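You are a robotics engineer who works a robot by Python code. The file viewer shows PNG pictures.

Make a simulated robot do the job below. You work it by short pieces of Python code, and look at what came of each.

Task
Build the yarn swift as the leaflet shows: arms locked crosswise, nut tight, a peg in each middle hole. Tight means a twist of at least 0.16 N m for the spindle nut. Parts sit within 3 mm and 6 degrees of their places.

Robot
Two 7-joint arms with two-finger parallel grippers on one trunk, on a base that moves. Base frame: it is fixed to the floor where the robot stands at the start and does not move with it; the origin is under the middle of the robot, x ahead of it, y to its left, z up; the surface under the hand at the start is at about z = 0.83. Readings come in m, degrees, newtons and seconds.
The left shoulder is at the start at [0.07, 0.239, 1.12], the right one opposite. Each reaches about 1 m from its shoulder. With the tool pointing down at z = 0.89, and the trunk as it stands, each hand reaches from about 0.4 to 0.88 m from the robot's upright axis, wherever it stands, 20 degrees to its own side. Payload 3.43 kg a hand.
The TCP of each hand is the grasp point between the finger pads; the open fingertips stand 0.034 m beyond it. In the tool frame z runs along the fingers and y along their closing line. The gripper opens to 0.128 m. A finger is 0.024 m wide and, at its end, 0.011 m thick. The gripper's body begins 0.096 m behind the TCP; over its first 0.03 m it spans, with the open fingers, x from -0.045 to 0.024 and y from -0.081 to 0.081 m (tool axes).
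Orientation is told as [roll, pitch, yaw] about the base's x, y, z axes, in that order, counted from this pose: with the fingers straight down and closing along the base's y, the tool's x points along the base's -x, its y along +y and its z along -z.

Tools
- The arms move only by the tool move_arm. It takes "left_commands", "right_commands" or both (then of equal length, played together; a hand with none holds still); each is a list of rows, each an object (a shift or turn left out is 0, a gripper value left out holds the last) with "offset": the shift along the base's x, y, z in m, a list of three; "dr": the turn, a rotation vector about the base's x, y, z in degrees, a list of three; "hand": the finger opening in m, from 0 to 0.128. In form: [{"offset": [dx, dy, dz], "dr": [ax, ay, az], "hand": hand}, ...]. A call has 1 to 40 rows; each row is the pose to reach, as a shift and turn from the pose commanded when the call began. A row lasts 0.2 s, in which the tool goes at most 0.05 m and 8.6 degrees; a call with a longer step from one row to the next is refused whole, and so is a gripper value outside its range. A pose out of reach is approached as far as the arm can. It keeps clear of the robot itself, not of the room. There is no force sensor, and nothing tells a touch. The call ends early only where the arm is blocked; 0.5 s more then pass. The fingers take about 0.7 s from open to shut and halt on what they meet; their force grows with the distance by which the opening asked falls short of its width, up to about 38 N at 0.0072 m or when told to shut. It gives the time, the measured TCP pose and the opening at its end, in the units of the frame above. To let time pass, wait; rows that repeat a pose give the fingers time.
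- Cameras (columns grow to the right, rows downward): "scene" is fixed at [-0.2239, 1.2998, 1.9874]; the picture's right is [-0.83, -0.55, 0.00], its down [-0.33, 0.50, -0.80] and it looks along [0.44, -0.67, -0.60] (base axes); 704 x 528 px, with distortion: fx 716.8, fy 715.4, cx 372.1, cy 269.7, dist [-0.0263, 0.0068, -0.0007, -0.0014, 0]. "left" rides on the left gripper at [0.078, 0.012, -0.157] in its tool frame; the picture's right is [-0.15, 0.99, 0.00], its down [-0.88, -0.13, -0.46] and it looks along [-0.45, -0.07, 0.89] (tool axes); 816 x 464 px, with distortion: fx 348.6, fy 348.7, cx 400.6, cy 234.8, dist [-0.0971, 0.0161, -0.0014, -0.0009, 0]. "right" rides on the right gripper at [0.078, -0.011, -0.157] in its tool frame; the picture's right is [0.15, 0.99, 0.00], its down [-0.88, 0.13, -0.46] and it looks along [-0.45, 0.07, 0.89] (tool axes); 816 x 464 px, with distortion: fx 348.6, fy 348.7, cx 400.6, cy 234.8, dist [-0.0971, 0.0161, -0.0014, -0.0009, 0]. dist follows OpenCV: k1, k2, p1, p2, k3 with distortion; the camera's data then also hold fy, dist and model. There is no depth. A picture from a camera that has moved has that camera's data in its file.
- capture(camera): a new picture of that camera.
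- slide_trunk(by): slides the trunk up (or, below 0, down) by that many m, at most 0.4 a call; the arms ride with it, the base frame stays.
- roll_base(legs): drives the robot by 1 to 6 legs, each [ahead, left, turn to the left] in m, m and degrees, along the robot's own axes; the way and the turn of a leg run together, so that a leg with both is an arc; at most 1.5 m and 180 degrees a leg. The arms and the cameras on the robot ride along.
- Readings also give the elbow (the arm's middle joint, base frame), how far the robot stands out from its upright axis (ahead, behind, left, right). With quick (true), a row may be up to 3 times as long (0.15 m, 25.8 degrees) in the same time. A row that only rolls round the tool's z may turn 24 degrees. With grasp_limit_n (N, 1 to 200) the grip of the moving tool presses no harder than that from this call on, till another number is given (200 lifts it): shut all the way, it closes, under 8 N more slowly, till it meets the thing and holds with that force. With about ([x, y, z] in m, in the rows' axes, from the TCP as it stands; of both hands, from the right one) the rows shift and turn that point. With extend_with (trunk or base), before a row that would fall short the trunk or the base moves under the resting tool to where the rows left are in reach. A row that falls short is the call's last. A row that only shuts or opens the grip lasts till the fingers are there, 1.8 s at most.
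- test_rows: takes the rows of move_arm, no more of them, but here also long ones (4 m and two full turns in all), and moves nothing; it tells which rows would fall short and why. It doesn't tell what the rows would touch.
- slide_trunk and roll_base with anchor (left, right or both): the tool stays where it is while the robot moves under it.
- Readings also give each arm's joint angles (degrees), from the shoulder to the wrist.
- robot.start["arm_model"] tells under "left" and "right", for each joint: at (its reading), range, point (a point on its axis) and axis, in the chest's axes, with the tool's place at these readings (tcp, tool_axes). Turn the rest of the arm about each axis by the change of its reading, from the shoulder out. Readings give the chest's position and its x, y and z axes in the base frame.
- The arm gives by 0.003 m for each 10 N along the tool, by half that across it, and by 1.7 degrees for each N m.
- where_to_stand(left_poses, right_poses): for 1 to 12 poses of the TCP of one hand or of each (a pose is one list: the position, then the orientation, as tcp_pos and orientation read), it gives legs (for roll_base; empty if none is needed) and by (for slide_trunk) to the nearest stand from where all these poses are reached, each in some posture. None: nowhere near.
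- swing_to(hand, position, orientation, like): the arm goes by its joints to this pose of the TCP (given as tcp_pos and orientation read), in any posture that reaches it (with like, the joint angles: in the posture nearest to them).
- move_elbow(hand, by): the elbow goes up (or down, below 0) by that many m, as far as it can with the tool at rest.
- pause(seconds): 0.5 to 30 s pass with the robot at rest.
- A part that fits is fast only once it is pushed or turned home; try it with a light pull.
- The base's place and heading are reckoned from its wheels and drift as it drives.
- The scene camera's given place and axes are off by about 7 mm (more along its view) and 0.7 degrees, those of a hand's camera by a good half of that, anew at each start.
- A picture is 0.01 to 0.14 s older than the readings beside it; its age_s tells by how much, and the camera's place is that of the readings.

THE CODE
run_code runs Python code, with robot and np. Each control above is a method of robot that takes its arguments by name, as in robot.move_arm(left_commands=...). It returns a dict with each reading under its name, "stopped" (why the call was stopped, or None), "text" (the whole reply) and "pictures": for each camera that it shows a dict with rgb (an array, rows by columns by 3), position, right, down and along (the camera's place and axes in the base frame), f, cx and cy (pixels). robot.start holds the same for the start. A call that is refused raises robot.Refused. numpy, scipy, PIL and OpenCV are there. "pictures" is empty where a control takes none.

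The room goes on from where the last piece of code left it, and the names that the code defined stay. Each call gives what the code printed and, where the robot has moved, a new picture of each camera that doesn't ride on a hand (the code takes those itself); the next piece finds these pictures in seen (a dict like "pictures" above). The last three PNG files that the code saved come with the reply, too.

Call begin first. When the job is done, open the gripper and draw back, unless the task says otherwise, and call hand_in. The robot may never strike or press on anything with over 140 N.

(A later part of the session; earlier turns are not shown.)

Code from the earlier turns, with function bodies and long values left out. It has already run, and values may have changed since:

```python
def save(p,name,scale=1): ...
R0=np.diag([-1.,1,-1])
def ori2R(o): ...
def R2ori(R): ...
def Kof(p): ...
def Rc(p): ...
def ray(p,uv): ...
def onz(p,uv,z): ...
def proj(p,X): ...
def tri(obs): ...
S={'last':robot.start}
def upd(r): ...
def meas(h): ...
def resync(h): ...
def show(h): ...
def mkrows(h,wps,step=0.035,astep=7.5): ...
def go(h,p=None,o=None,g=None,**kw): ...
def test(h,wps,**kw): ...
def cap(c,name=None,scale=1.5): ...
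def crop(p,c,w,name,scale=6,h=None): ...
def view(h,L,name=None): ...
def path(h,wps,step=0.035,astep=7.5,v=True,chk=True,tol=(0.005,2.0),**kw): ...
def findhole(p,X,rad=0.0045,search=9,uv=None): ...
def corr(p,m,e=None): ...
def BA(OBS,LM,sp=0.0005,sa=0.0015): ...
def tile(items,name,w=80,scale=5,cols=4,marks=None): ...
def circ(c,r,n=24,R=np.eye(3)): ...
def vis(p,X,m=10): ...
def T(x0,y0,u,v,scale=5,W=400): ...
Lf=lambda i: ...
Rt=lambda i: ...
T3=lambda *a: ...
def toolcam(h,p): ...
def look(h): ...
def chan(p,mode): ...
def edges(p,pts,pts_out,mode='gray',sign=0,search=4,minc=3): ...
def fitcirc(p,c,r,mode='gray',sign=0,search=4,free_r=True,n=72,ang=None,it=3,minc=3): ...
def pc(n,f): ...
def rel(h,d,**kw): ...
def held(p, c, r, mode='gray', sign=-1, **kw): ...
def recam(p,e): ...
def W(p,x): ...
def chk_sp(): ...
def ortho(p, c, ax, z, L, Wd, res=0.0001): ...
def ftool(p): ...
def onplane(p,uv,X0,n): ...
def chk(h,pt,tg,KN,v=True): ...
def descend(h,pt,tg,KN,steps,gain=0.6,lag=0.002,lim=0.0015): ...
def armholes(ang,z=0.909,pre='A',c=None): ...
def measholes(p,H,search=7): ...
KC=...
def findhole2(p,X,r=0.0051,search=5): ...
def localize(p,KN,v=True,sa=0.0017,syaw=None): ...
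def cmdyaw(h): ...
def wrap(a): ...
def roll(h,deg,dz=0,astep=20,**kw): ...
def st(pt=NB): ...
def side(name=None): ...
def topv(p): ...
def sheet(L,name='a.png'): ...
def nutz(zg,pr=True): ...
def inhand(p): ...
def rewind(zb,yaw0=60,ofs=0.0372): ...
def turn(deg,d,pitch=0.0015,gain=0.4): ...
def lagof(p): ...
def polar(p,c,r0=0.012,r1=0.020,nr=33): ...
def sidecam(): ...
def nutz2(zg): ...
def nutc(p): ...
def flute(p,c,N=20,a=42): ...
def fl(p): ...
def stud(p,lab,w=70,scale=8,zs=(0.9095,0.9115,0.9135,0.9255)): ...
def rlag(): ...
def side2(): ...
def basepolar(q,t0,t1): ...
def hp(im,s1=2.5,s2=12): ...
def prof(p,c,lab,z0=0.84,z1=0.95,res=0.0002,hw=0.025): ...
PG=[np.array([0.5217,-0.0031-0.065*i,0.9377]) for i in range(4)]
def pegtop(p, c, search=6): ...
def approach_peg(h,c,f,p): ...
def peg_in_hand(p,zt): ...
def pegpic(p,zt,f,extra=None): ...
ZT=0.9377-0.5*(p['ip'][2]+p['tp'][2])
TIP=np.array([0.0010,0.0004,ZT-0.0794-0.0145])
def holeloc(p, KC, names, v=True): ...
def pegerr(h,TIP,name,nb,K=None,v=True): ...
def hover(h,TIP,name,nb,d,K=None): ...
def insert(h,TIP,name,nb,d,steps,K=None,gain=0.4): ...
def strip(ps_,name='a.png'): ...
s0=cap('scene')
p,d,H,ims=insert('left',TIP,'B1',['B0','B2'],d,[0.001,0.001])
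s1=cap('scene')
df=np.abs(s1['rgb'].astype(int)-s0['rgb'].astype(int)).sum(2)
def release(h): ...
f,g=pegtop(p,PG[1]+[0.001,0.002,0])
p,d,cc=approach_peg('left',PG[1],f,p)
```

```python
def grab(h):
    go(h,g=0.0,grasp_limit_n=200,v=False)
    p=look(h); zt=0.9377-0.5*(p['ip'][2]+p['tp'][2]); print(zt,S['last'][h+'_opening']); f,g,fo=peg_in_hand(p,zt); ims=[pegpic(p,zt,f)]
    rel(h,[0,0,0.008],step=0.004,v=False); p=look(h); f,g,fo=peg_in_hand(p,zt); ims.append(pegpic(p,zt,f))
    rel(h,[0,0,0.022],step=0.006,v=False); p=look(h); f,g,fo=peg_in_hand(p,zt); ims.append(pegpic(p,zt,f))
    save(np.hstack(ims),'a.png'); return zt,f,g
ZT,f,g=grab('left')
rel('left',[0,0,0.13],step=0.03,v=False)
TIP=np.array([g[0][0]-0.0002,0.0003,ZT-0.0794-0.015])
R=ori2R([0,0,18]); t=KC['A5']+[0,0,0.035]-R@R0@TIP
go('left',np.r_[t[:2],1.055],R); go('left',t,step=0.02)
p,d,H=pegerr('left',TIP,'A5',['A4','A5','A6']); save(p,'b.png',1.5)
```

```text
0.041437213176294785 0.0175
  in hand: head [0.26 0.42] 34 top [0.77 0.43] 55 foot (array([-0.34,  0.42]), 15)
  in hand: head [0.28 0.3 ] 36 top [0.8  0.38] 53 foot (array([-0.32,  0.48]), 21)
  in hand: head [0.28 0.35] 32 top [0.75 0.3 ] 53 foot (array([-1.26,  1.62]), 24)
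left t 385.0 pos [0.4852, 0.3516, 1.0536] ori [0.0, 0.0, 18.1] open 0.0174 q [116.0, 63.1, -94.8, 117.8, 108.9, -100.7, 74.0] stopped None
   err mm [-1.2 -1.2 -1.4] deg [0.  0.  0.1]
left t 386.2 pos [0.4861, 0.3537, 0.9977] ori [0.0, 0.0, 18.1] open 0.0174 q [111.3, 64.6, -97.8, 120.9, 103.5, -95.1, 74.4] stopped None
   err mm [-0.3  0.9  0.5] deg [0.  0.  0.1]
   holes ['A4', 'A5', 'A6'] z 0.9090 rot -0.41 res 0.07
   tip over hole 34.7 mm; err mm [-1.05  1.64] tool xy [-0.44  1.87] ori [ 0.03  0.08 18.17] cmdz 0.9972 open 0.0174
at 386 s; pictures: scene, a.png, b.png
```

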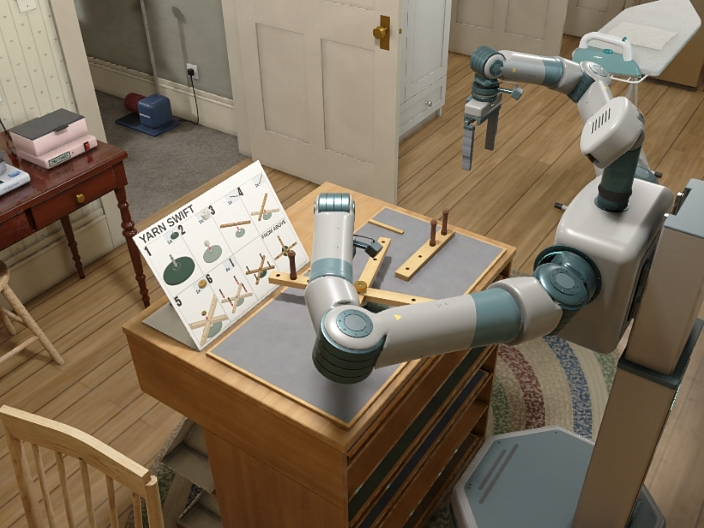

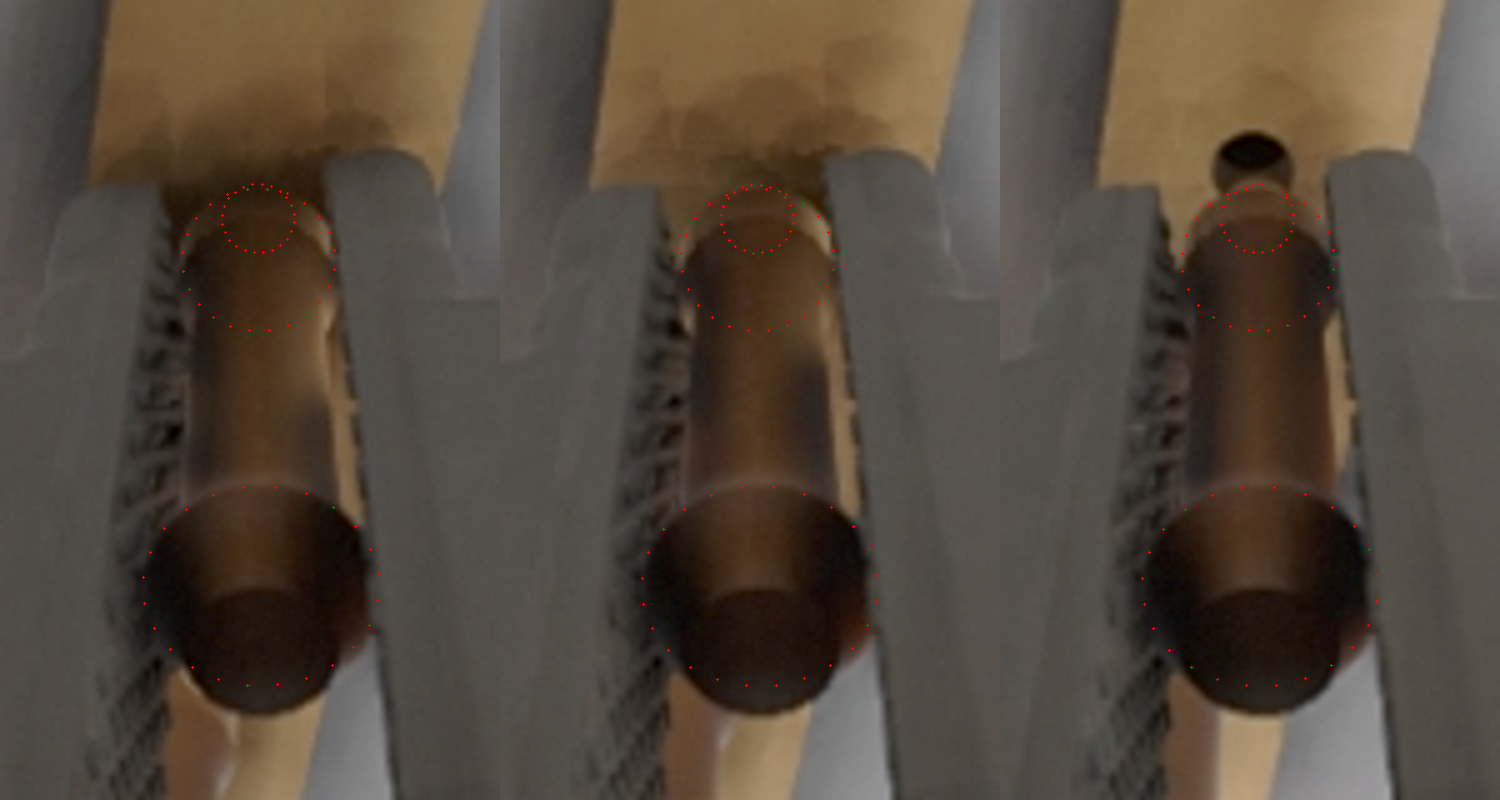

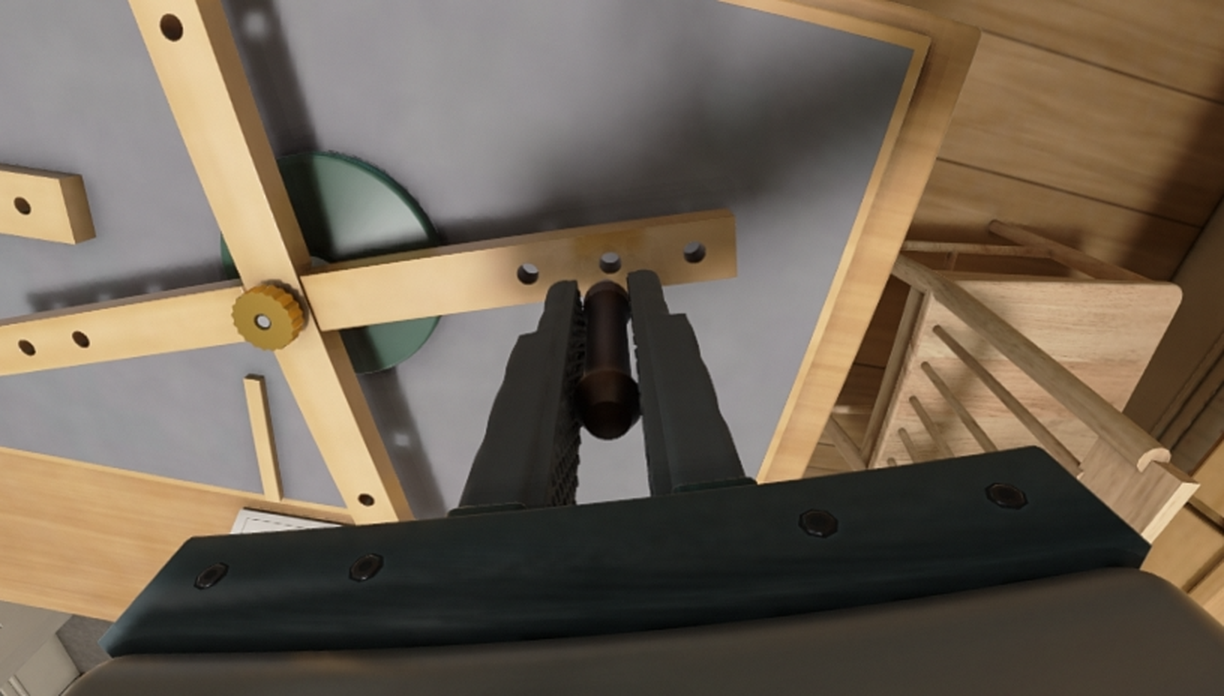

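```python
TIP[0]=0.0003
p,d,H=hover('left',TIP,'A5',['A4','A6'],d); p0=p
if np.linalg.norm(d[:2])<0.0007:
    p,d,H,ims=insert('left',TIP,'A5',['A4','A6'],d,[0.002,0.002,0.002,0.002,0.002])
    strip([p0]+ims)
```

```text
holes ['A4', 'A6'] z 0.9098 rot -0.53 res 0.0
   tip over hole 11.2 mm; err mm [0.95 1.14] tool xy [1.27 0.79] ori [ 0.01  0.06 18.1 ] cmdz 0.9724 open 0.0174
   holes ['A4', 'A6'] z 0.9083 rot -0.54 res 0.0
   tip over hole 3.0 mm; err mm [-0.19  0.03] tool xy [-0.16  0.08] ori [ 0.09  0.14 18.11] cmdz 0.9652 open 0.0174
   holes ['A4', 'A6'] z 0.9103 rot -0.55 res 0.0
   tip over hole 1.7 mm; err mm [-0.25 -0.25] tool xy [-0.31 -0.16] ori [ 0.01 -0.01 18.05] cmdz 0.9632 open 0.0174
   holes ['A4', 'A6'] z 0.9103 rot -0.38 res 0.0
   tip over hole -0.4 mm; err mm [-0.35  0.02] tool xy [-0.33  0.13] ori [ 0.01  0.06 18.13] cmdz 0.9612 open 0.0174
   holes ['A4', 'A6'] z 0.9091 rot -0.44 res 0.0
   tip over hole -1.8 mm; err mm [-0.11 -0.15] tool xy [-0.15 -0.1 ] ori [ 0.02 -0.   18.13] cmdz 0.9592 open 0.0174
   holes ['A4', 'A6'] z 0.9093 rot -0.39 res 0.0
   tip over hole -3.9 mm; err mm [-0.5   0.31] tool xy [-0.38  0.45] ori [ 0.07  0.05 18.18] cmdz 0.9572 open 0.0174
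   holes ['A4', 'A6'] z 0.9095 rot -0.41 res 0.0
   tip over hole -6.2 mm; err mm [-0.33  0.04] tool xy [-0.3   0.14] ori [ 0.01  0.   18.1 ] cmdz 0.9552 open 0.0174
at 391 s; pictures: scene, a.png
```

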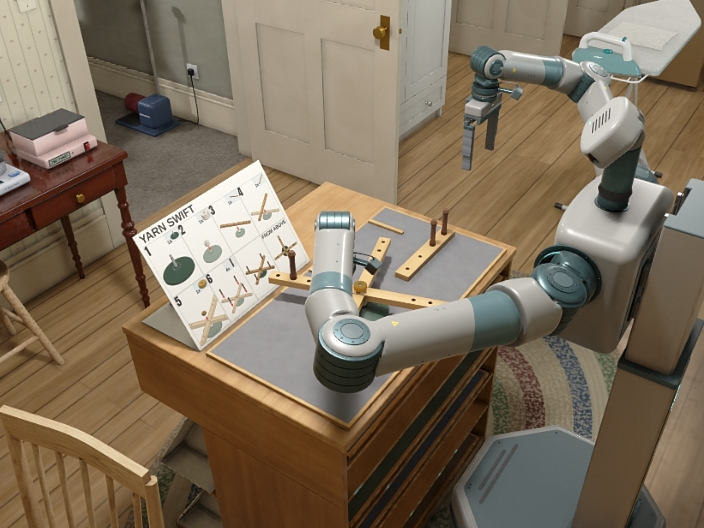

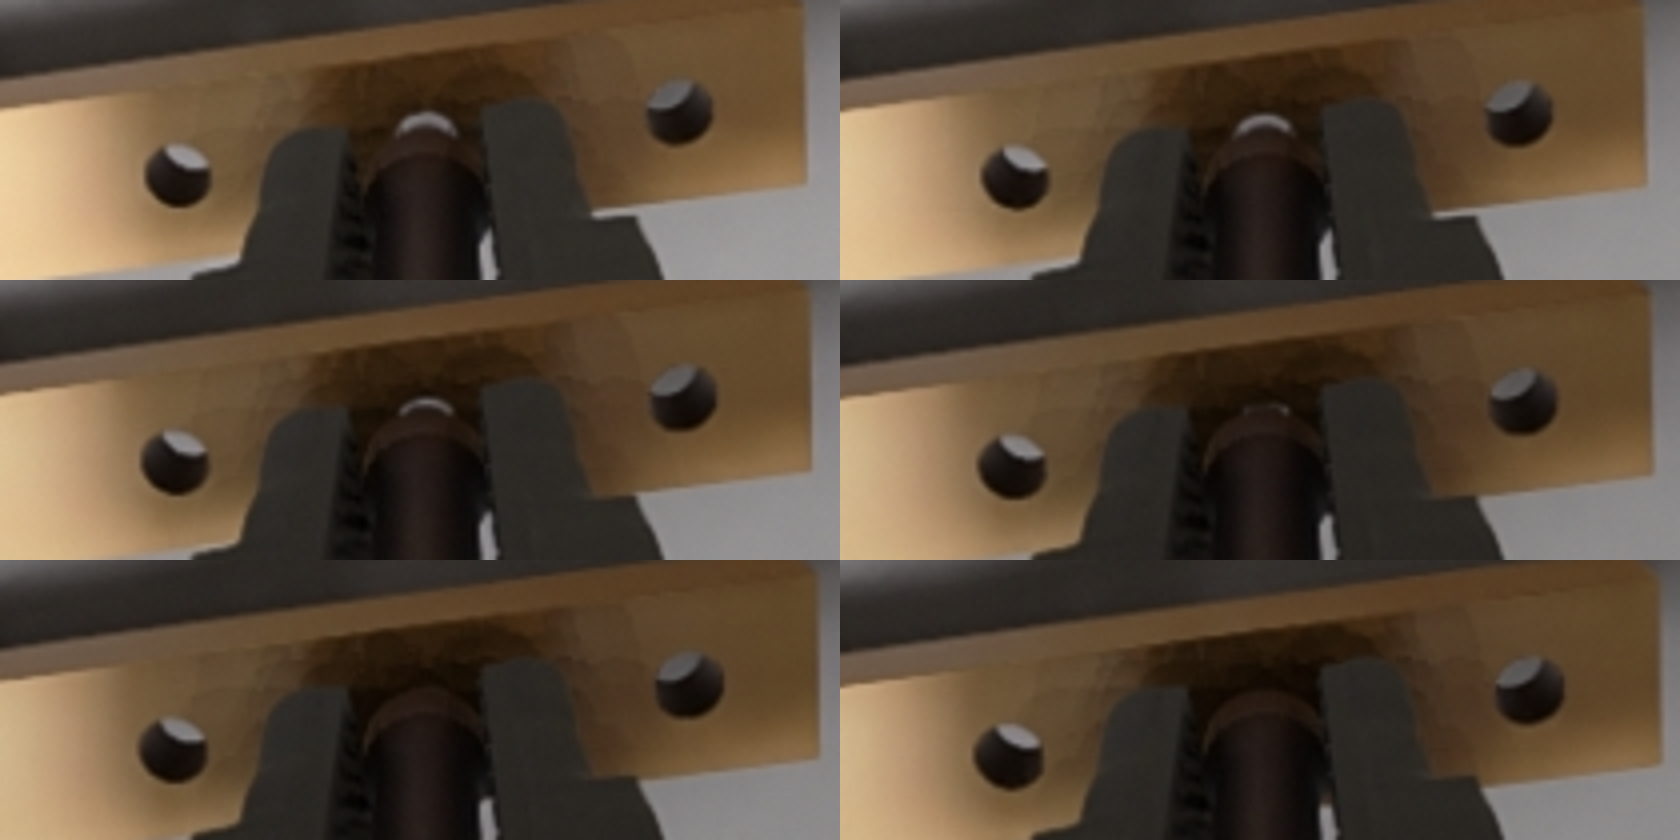

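```python
p,d,H,ims=insert('left',TIP,'A5',['A4','A6'],d,[0.0025,0.0025,0.002,0.0015,0.001,0.001,0.001])
f,g,fo=peg_in_hand(p,ZT); strip(ims[-4:])
```

```text
holes ['A4', 'A6'] z 0.9092 rot -0.36 res 0.0
   tip over hole -8.9 mm; err mm [-0.26 -0.09] tool xy [-0.29  0.  ] ori [ 0.01  0.06 18.08] cmdz 0.9527 open 0.0174
   holes ['A4', 'A6'] z 0.9097 rot -0.30 res 0.0
   tip over hole -11.4 mm; err mm [-0.42  0.3 ] tool xy [-0.31  0.41] ori [-0.03  0.02 18.16] cmdz 0.9502 open 0.0174
   holes ['A4', 'A6'] z 0.9098 rot -0.12 res 0.0
   tip over hole -14.2 mm; err mm [-0.07 -0.39] tool xy [-0.19 -0.35] ori [ 0.02 -0.01 18.19] cmdz 0.9482 open 0.0174
   holes ['A4', 'A6'] z 0.9091 rot 0.04 res 0.0
   tip over hole -14.4 mm; err mm [-0.12 -0.42] tool xy [-0.24 -0.4 ] ori [-0.14  0.01 18.14] cmdz 0.9467 open 0.0174
   holes ['A4', 'A6'] z 0.9100 rot -0.16 res 0.0
   tip over hole -16.2 mm; err mm [-0.19 -0.34] tool xy [-0.27 -0.26] ori [ 0.02 -0.07 18.07] cmdz 0.9457 open 0.0174
   holes ['A4', 'A6'] z 0.9082 rot 0.26 res 0.0
   tip over hole -16.5 mm; err mm [-0.43  0.25] tool xy [-0.34  0.4 ] ori [ 0.1   0.04 18.1 ] cmdz 0.9447 open 0.0174
   holes ['A4', 'A6'] z 0.9079 rot 0.36 res 0.0
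   tip over hole -16.3 mm; err mm [-0.41  0.36] tool xy [-0.29  0.49] ori [ 0.09  0.06 18.1 ] cmdz 0.9437 open 0.0174
  in hand: head [-1.12 -0.28] 28 top [0.69 0.27] 54 foot (array([-0.03,  0.19]), 18)
at 395 s; pictures: scene, a.png
```

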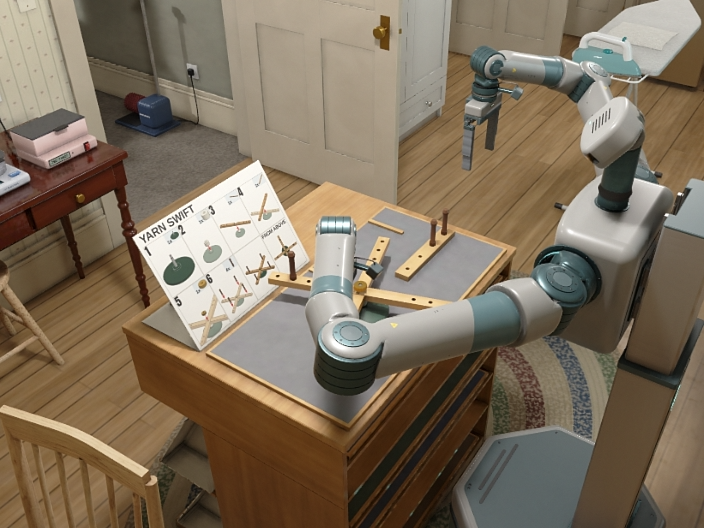

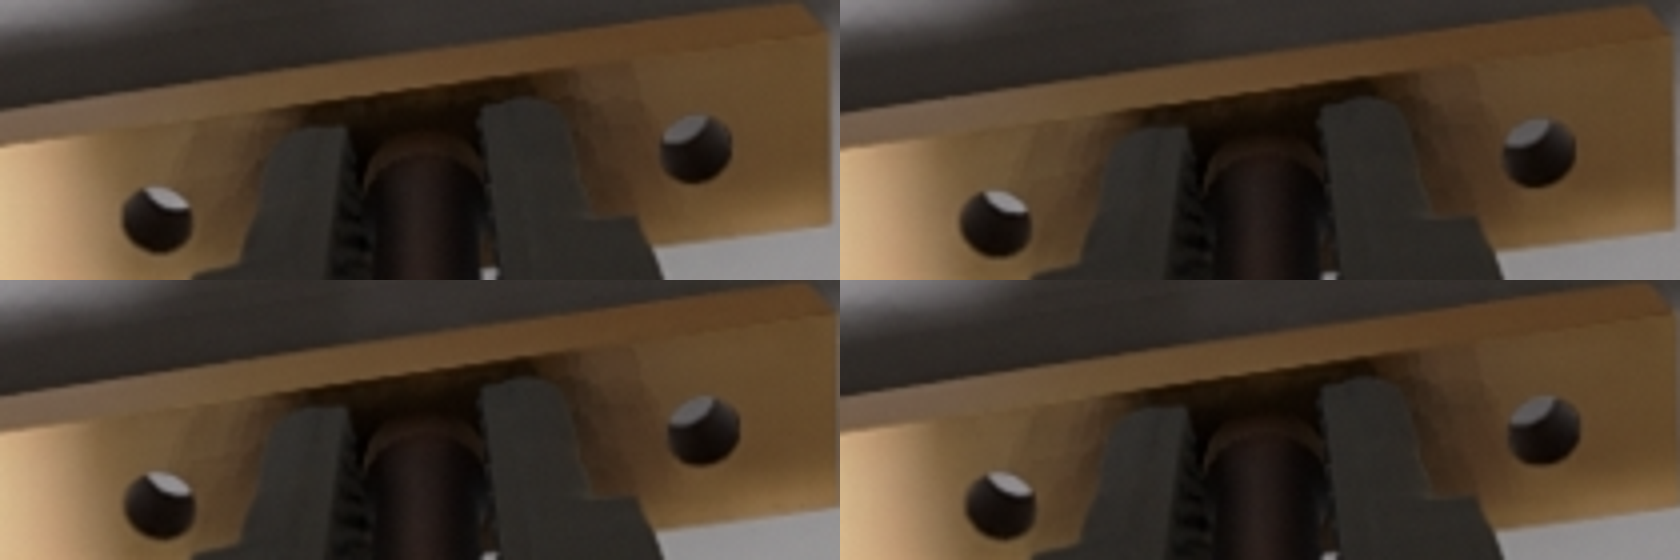

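```python
rel('left',[0,0,0.0017],v=False); release('left')
p=look('left'); save(p,'a.png',1.5); H=holeloc(p,KC,['A4','A6','A1','A2'])
go('left',[0.50,0.50,1.09],[0,0,0],0.128,v=False)
go('right',[PG[2][0],PG[2][1],1.06],[0,0,-72],0.044,v=False)
go('right',[PG[2][0]+0.002,PG[2][1],0.985],step=0.025)
p=look('right'); f,g=pegtop(p,PG[2]+[0.001,0,0]); pc('head',f); pc('top',g)
p,d,cc=approach_peg('right',PG[2],f,p)
tile([(p,PG[2]-[0,0,0.04],'')],'b.png',w=200,scale=4,cols=1,marks=np.r_[circ(cc-[0,0,0.0085],0.0095),circ(cc,0.0058),circ(np.r_[cc[:2],0.8583],0.009)])
```

```text
holes ['A4', 'A6', 'A1', 'A2'] z 0.9103 rot 0.30 res 0.11
right t 404.5 pos [0.5233, -0.1334, 0.9866] ori [-0.4, -0.3, -71.6] open 0.044 q [106.6, 35.0, -95.3, 115.1, -76.0, 88.6, -29.2] stopped None
   err mm [-0.4 -0.3  1.6] deg [-0.41  0.29  0.4 ]
head ('c', array([ 0.5229, -0.1335,  0.9292]), 'r 9.50', 'n', 68, 'med 0.22')
top ('c', array([ 0.5227, -0.1332,  0.9377]), 'r 5.80', 'n', 42, 'med 0.10')
z 0.9373/0.9382 head off [0.83 0.05] 46 top off [0.82 0.09] 57 foot off (array([ 0.79, -0.11]), 40) [ -0.22  -0.32 -71.59]
z 0.9051/0.9050 head off [-0.1  -0.66] 48 top off [-0.05 -1.12] 65 foot off (array([-0.34, -1.01]), 40) [ -0.33  -0.42 -71.65]
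z 0.8970/0.8957 head off [ 0.24 -0.03] 53 top off [ 0.38 -0.51] 69 foot off (array([ 0.17, -0.27]), 40) [ -0.21  -0.43 -71.55]
at 407 s; pictures: scene, a.png, b.png
```

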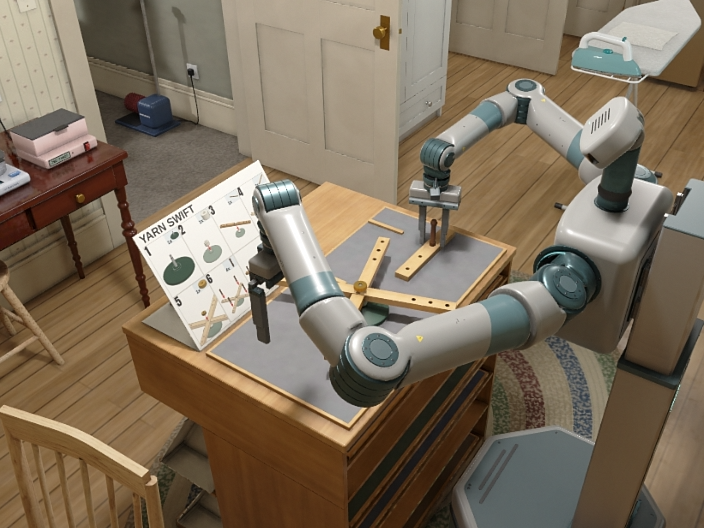

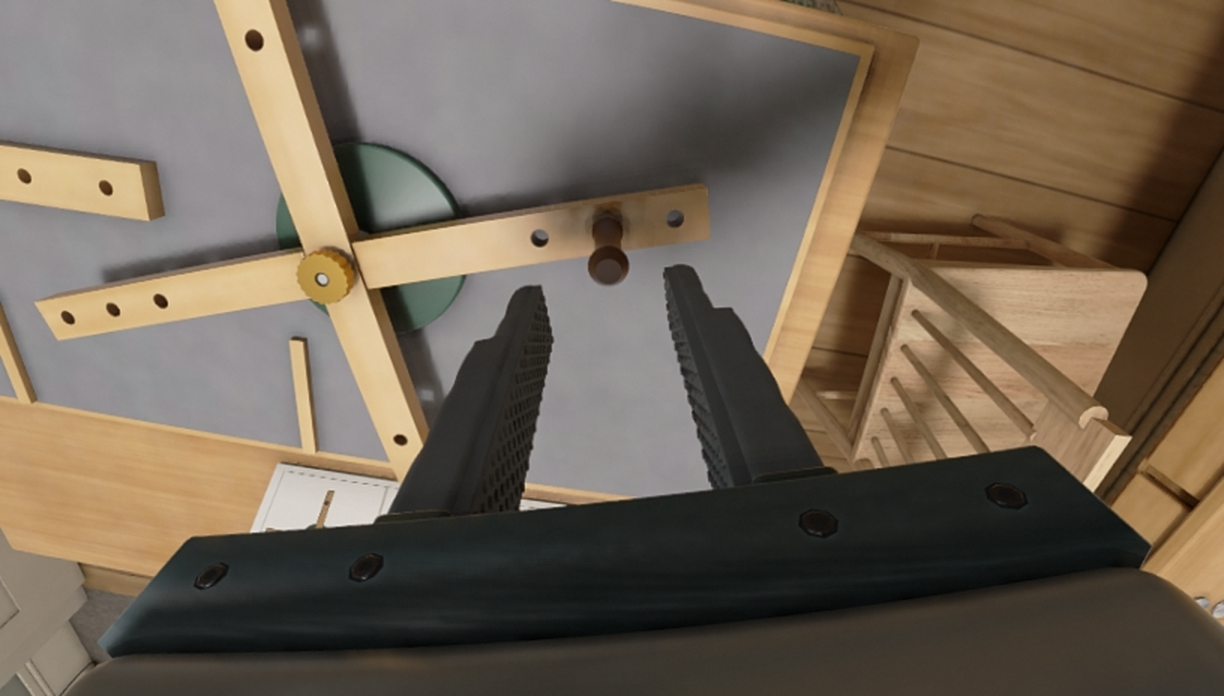

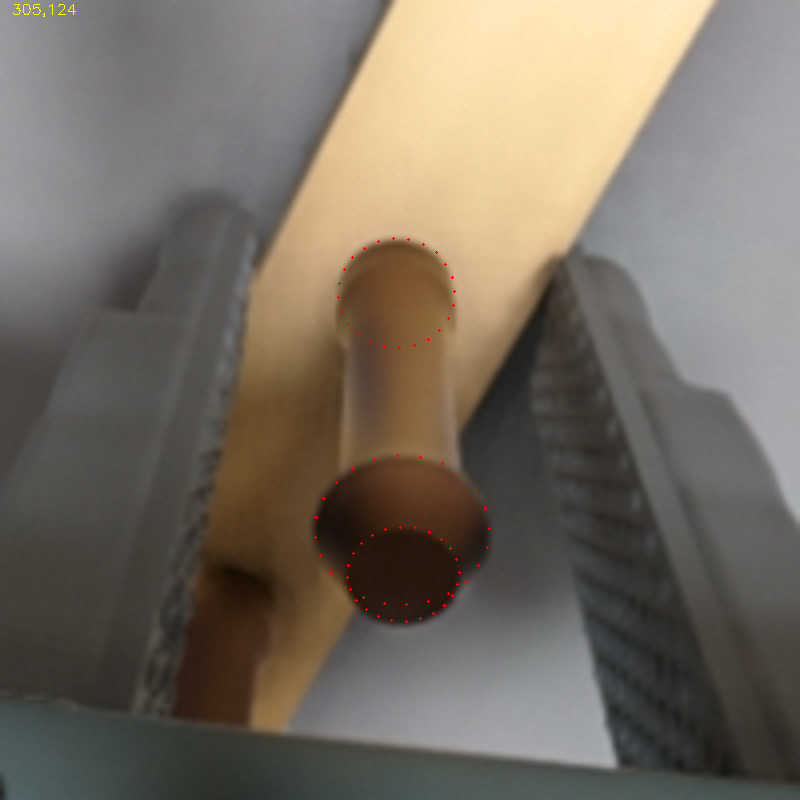

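```python
def updK(ang,c=np.array([0.5388,0.1914])):
    return {**armholes(-72.2+ang,z=0.9092,c=c),**armholes(17.65+ang,z=0.9094,pre='B',c=c)}
KC=updK(0.3)
ZT,f,g=grab('right')
rel('right',[0,0,0.12],step=0.03,v=False)
TIP=np.array([g[0][0]-0.0002,0.0003,ZT-0.0794-0.015])
R=ori2R([0,0,-72]); t=KC['B5']+[0,0,0.035]-R@R0@TIP
go('right',np.r_[t[:2],1.045],R); go('right',t,step=0.02)
p,d,H=pegerr('right',TIP,'B5',['B4','B5','B6']); save(p,'b.png',1.5); peg_in_hand(p,ZT)
```

```text
0.04121848062271072 0.0174
  in hand: head [0.31 1.85] 29 top [0.66 0.62] 58 foot (array([-0.69,  0.49]), 31)
  in hand: head [0.26 2.16] 27 top [0.66 0.6 ] 57 foot (array([1.91, 3.43]), 25)
  in hand: head [0.23 2.26] 26 top [0.65 0.54] 57 foot (array([-0.61, -0.11]), 19)
right t 413.6 pos [0.3744, 0.1386, 1.044] ori [0.1, -0.1, -71.8] open 0.0176 q [116.0, -2.2, -88.1, 108.4, -65.3, 82.7, 1.3] stopped None
   err mm [-2.2 -0.7 -1. ] deg [-0.06 -0.13  0.2 ]
right t 414.6 pos [0.3749, 0.1394, 0.9968] ori [0.1, -0.1, -71.8] open 0.0176 q [112.8, -3.0, -92.4, 110.9, -70.0, 78.9, 3.3] stopped None
   err mm [-1.7  0.1 -0.8] deg [-0.06 -0.13  0.2 ]
   holes ['B4', 'B5', 'B6'] z 0.9091 rot 0.12 res 0.1
   tip over hole 33.6 mm; err mm [1.01 0.72] tool xy [-0.44  1.23] ori [ -0.08  -0.12 -71.79] cmdz 0.9976 open 0.0176
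  in hand: head [0.15 1.6 ] 27 top [0.63 0.56] 59 foot (array([-0.13,  0.3 ]), 27)
at 415 s; pictures: scene, a.png, b.png
```

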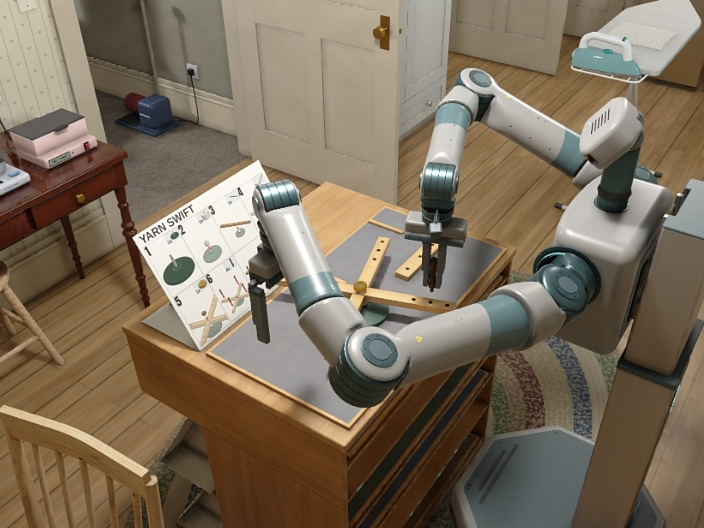

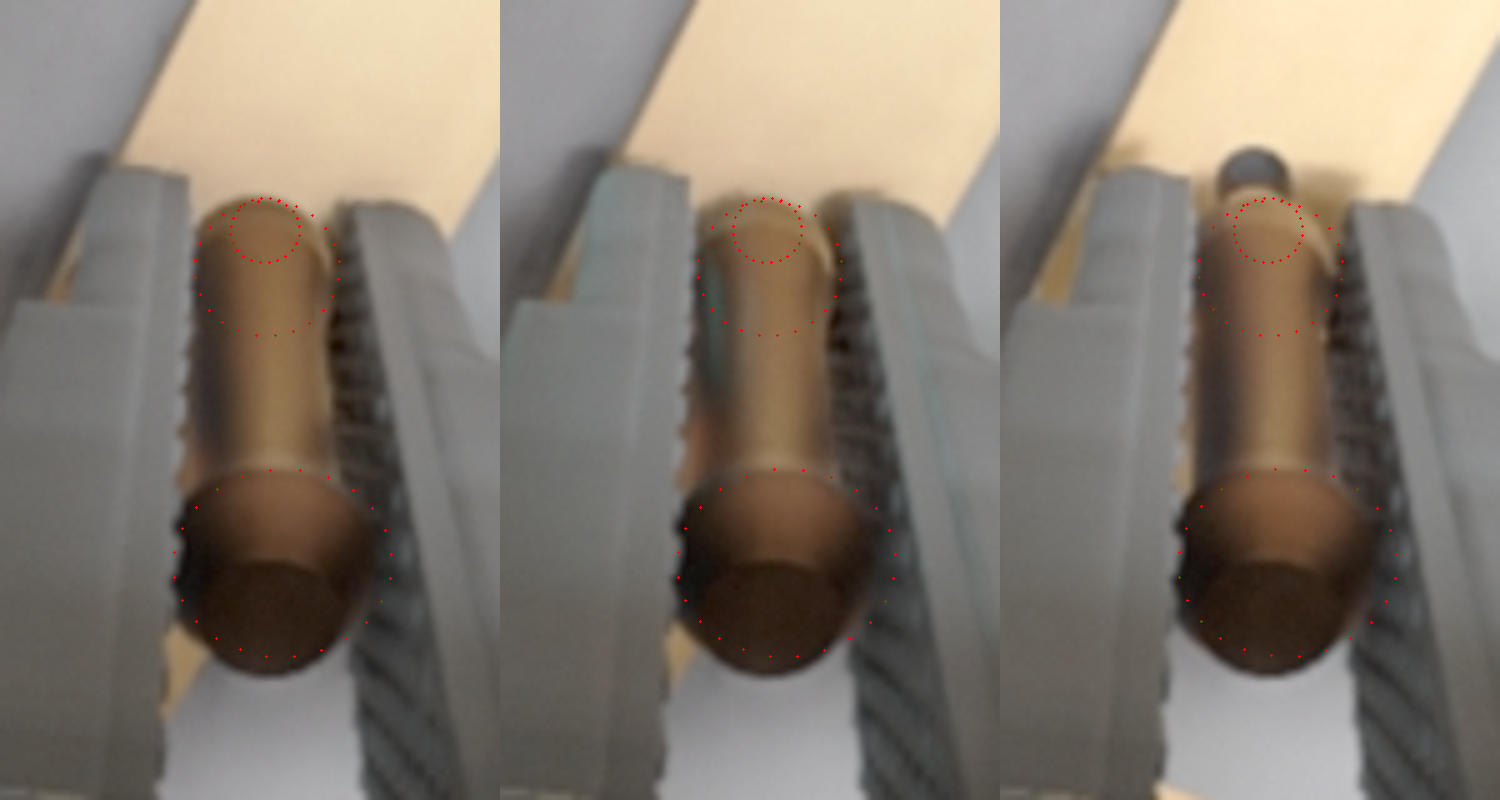

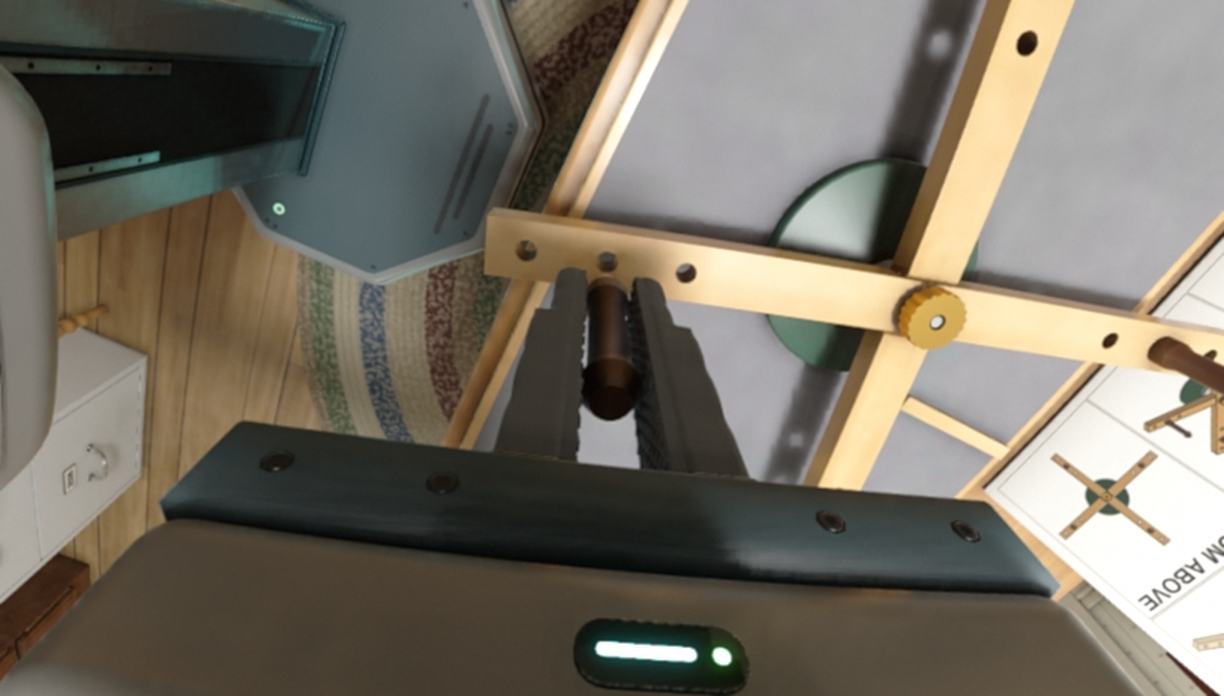

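```python
TIP[:2]=[-0.0002,0.0004]
p,d,H=hover('right',TIP,'B5',['B4','B6'],d); p0=p
if np.linalg.norm(d[:2])<0.0007:
    p,d,H,ims=insert('right',TIP,'B5',['B4','B6'],d,[0.002,0.002,0.002,0.002,0.002])
    strip([p0]+ims)
```

```text
holes ['B4', 'B6'] z 0.9097 rot 0.11 res 0.0
   tip over hole 10.4 mm; err mm [-0.18  0.37] tool xy [-0.41 -0.06] ori [  0.    -0.03 -71.81] cmdz 0.9740 open 0.0176
   holes ['B4', 'B6'] z 0.9097 rot 0.10 res 0.0
   tip over hole 3.7 mm; err mm [0.1  0.03] tool xy [-0.    0.11] ori [ -0.01  -0.1  -71.86] cmdz 0.9676 open 0.0176
   holes ['B4', 'B6'] z 0.9097 rot 0.16 res 0.0
   tip over hole 1.8 mm; err mm [0.87 0.08] tool xy [0.2  0.85] ori [  0.02  -0.06 -71.81] cmdz 0.9656 open 0.0176
   holes ['B4', 'B6'] z 0.9098 rot 0.10 res 0.0
   tip over hole -0.2 mm; err mm [0.01 0.1 ] tool xy [-0.09  0.04] ori [  0.06  -0.05 -71.81] cmdz 0.9636 open 0.0176
   holes ['B4', 'B6'] z 0.9107 rot 0.18 res 0.0
   tip over hole -2.0 mm; err mm [-0.03 -0.15] tool xy [ 0.14 -0.07] ori [  0.01  -0.05 -71.77] cmdz 0.9616 open 0.0176
   holes ['B4', 'B6'] z 0.9085 rot 0.19 res 0.0
   tip over hole -4.0 mm; err mm [-0.03  0.49] tool xy [-0.47  0.13] ori [  0.01  -0.09 -71.77] cmdz 0.9596 open 0.0176
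   holes ['B4', 'B6'] z 0.9084 rot 0.13 res 0.0
   tip over hole -6.0 mm; err mm [0.31 0.47] tool xy [-0.34  0.46] ori [  0.13  -0.13 -71.76] cmdz 0.9576 open 0.0176
at 420 s; pictures: scene, a.png
```

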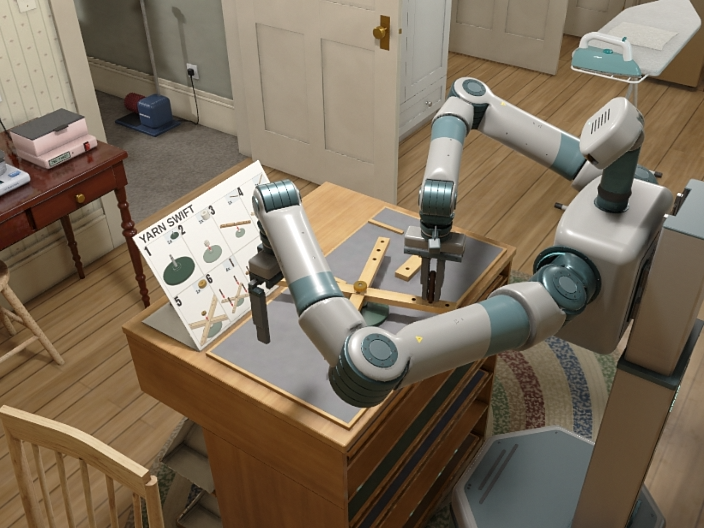

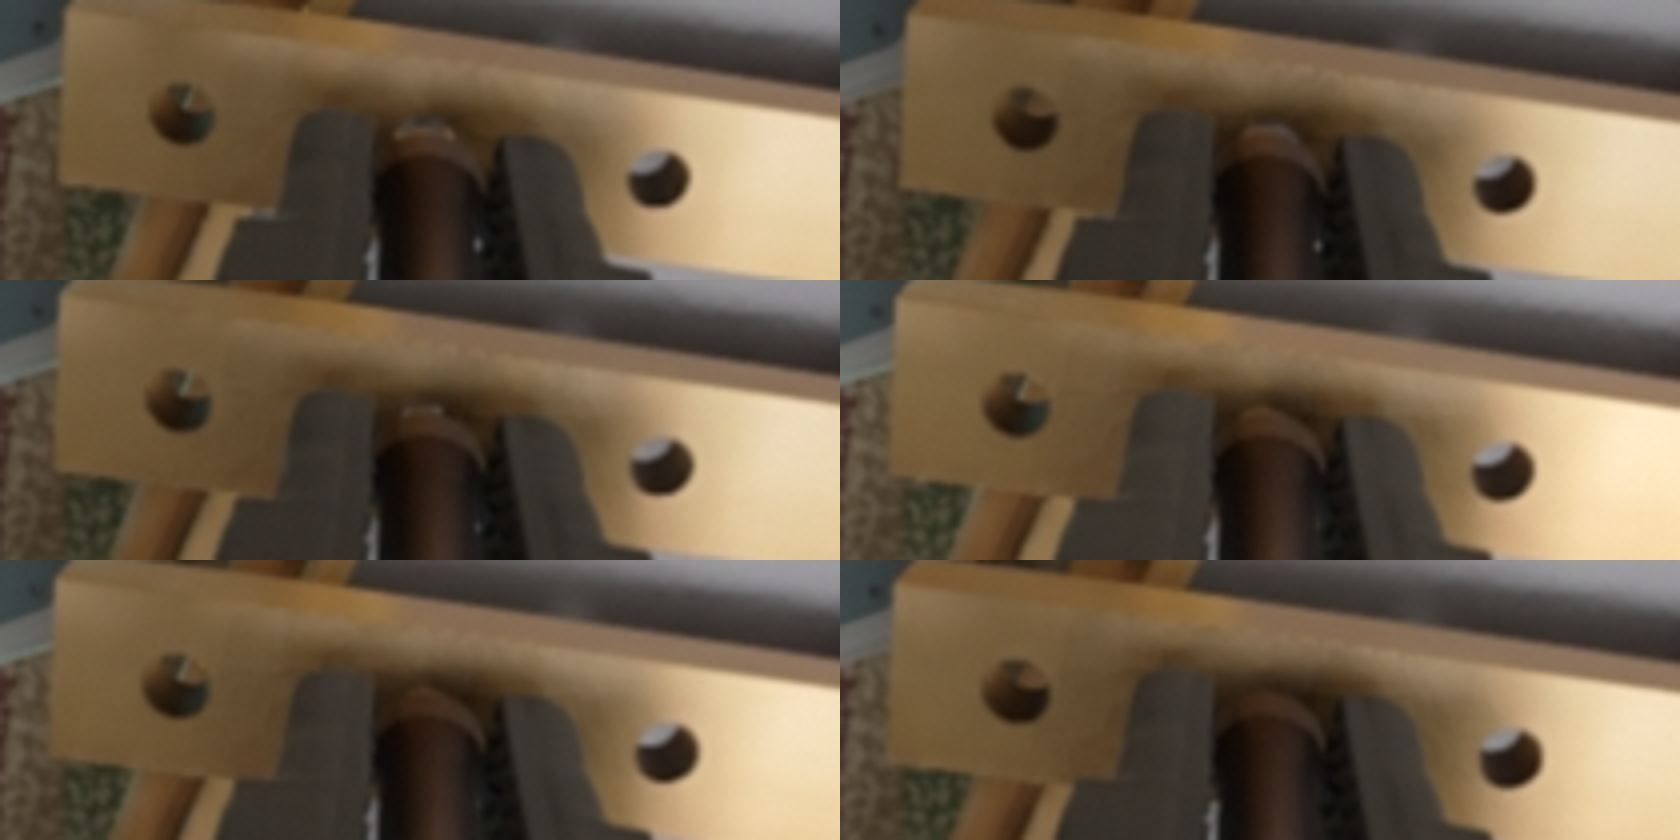

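```python
p,d,H,ims=insert('right',TIP,'B5',['B4','B6'],d,[0.0025,0.0025,0.002,0.0015,0.001,0.001,0.001])
f,g,fo=peg_in_hand(p,ZT); strip(ims[-4:])
```

```text
holes ['B4', 'B6'] z 0.9088 rot 0.25 res 0.0
   tip over hole -9.4 mm; err mm [ 0.16 -0.02] tool xy [0.08 0.14] ori [ -0.01  -0.04 -71.76] cmdz 0.9551 open 0.0176
   holes ['B4', 'B6'] z 0.9102 rot -0.01 res 0.0
   tip over hole -11.0 mm; err mm [ 0.62 -0.2 ] tool xy [0.39 0.53] ori [  0.05  -0.02 -71.85] cmdz 0.9526 open 0.0176
   holes ['B4', 'B6'] z 0.9094 rot 0.11 res 0.0
   tip over hole -12.9 mm; err mm [-0.15 -0.06] tool xy [ 0.04 -0.17] ori [ -0.01  -0.14 -71.78] cmdz 0.9506 open 0.0176
   holes ['B4', 'B6'] z 0.9101 rot 0.16 res 0.0
   tip over hole -14.8 mm; err mm [-0.08  0.37] tool xy [-0.34  0.04] ori [  0.02  -0.1  -71.84] cmdz 0.9491 open 0.0176
   holes ['B4', 'B6'] z 0.9091 rot -0.06 res 0.0
   tip over hole -15.2 mm; err mm [-0.35 -0.24] tool xy [ 0.15 -0.42] ori [ -0.04  -0.1  -71.89] cmdz 0.9481 open 0.0176
   holes ['B4', 'B6'] z 0.9086 rot -0.18 res 0.0
   tip over hole -14.9 mm; err mm [ 0.05 -0.2 ] tool xy [ 0.23 -0.  ] ori [  0.05  -0.1  -71.9 ] cmdz 0.9471 open 0.0176
   holes ['B4', 'B6'] z 0.9076 rot -0.20 res 0.0
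   tip over hole -15.1 mm; err mm [-0.23  0.08] tool xy [-0.16 -0.19] ori [  0.01   0.03 -71.84] cmdz 0.9461 open 0.0176
  in hand: head [0.58 0.57] 32 top [0.63 0.56] 56 foot (array([0.21, 0.17]), 18)
at 424 s; pictures: scene, a.png
```

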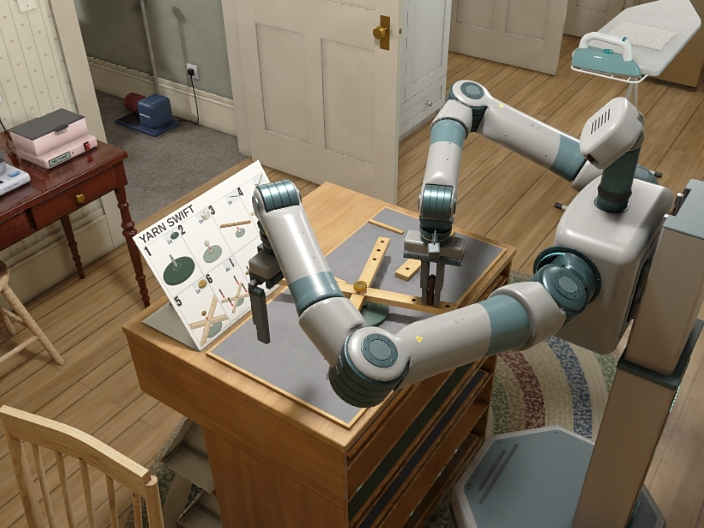

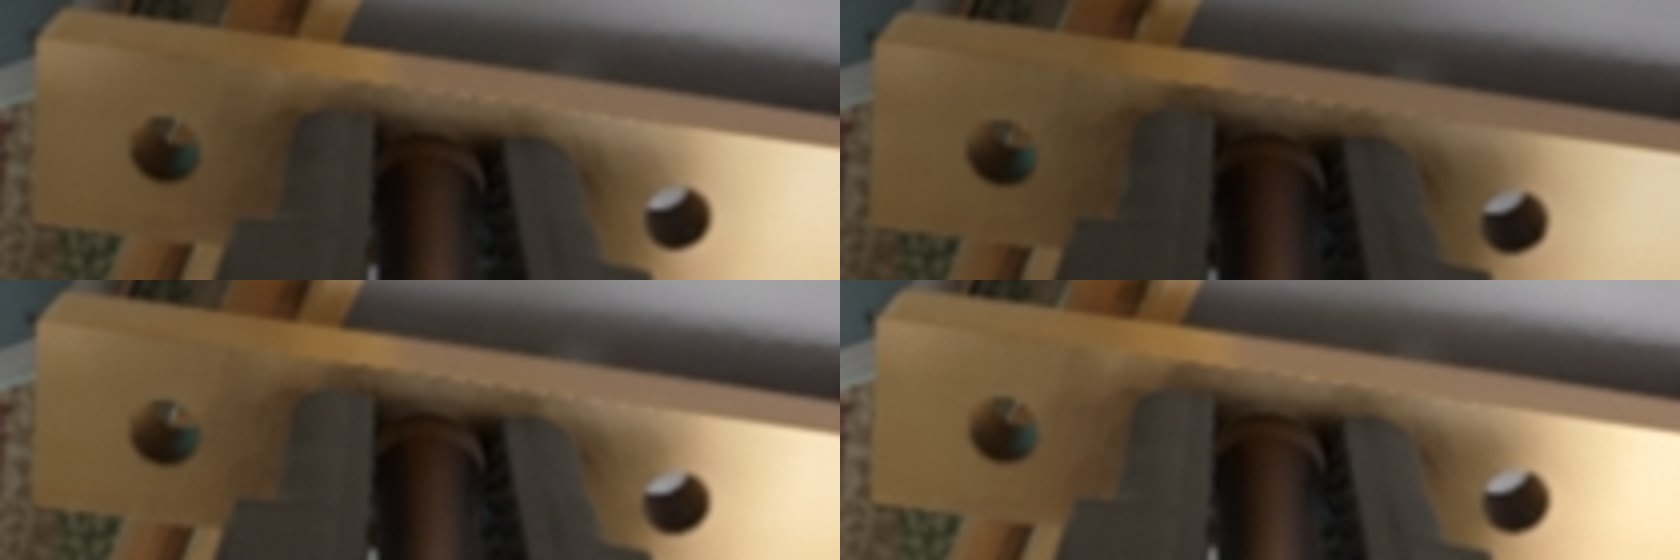

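```python
rel('right',[0,0,0.002],v=False); release('right')
p=look('right'); save(p,'a.png',1.5); H=holeloc(p,KC,['B4','B6','B2'])
go('right',[PG[3][0],PG[3][1],1.06],[0,0,-72],0.044,v=False)
go('right',[PG[3][0]+0.002,PG[3][1],0.985],step=0.025)
p=look('right'); f,g=pegtop(p,PG[3]+[0.001,0,0]); pc('head',f); pc('top',g)
p,d,cc=approach_peg('right',PG[3],f,p)
tile([(p,PG[3]-[0,0,0.04],'')],'b.png',w=200,scale=4,cols=1,marks=np.r_[circ(cc-[0,0,0.0085],0.0095),circ(cc,0.0058),circ(np.r_[cc[:2],0.8583],0.009)])
```

```text
holes ['B4', 'B6'] z 0.9081 rot 0.16 res 0.0
right t 432.1 pos [0.5218, -0.2, 0.9838] ori [-0.3, -0.2, -71.8] open 0.0443 q [105.0, 43.9, -93.5, 117.3, -77.4, 91.3, -34.9] stopped None
   err mm [-1.9 -1.9 -1.2] deg [-0.28  0.22  0.2 ]
head ('c', array([ 0.5215, -0.1981,  0.9292]), 'r 9.50', 'n', 57, 'med 0.15')
top ('c', array([ 0.5214, -0.198 ,  0.9377]), 'r 5.80', 'n', 58, 'med 0.09')
z 0.9398/0.9417 head off [1.07 0.85] 46 top off [1.03 1.03] 51 foot off (array([1.13, 0.74]), 40) [ -0.09  -0.13 -71.82]
z 0.9043/0.9056 head off [ 0.77 -0.72] 50 top off [ 0.91 -1.06] 61 foot off (array([ 0.77, -1.06]), 40) [ -0.18  -0.22 -71.79]
z 0.8948/0.8963 head off [-0.57  1.24] 52 top off [-0.5   1.01] 69 foot off (array([-0.6 ,  0.84]), 40) [ -0.24  -0.19 -71.91]
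at 435 s; pictures: scene, a.png, b.png
```

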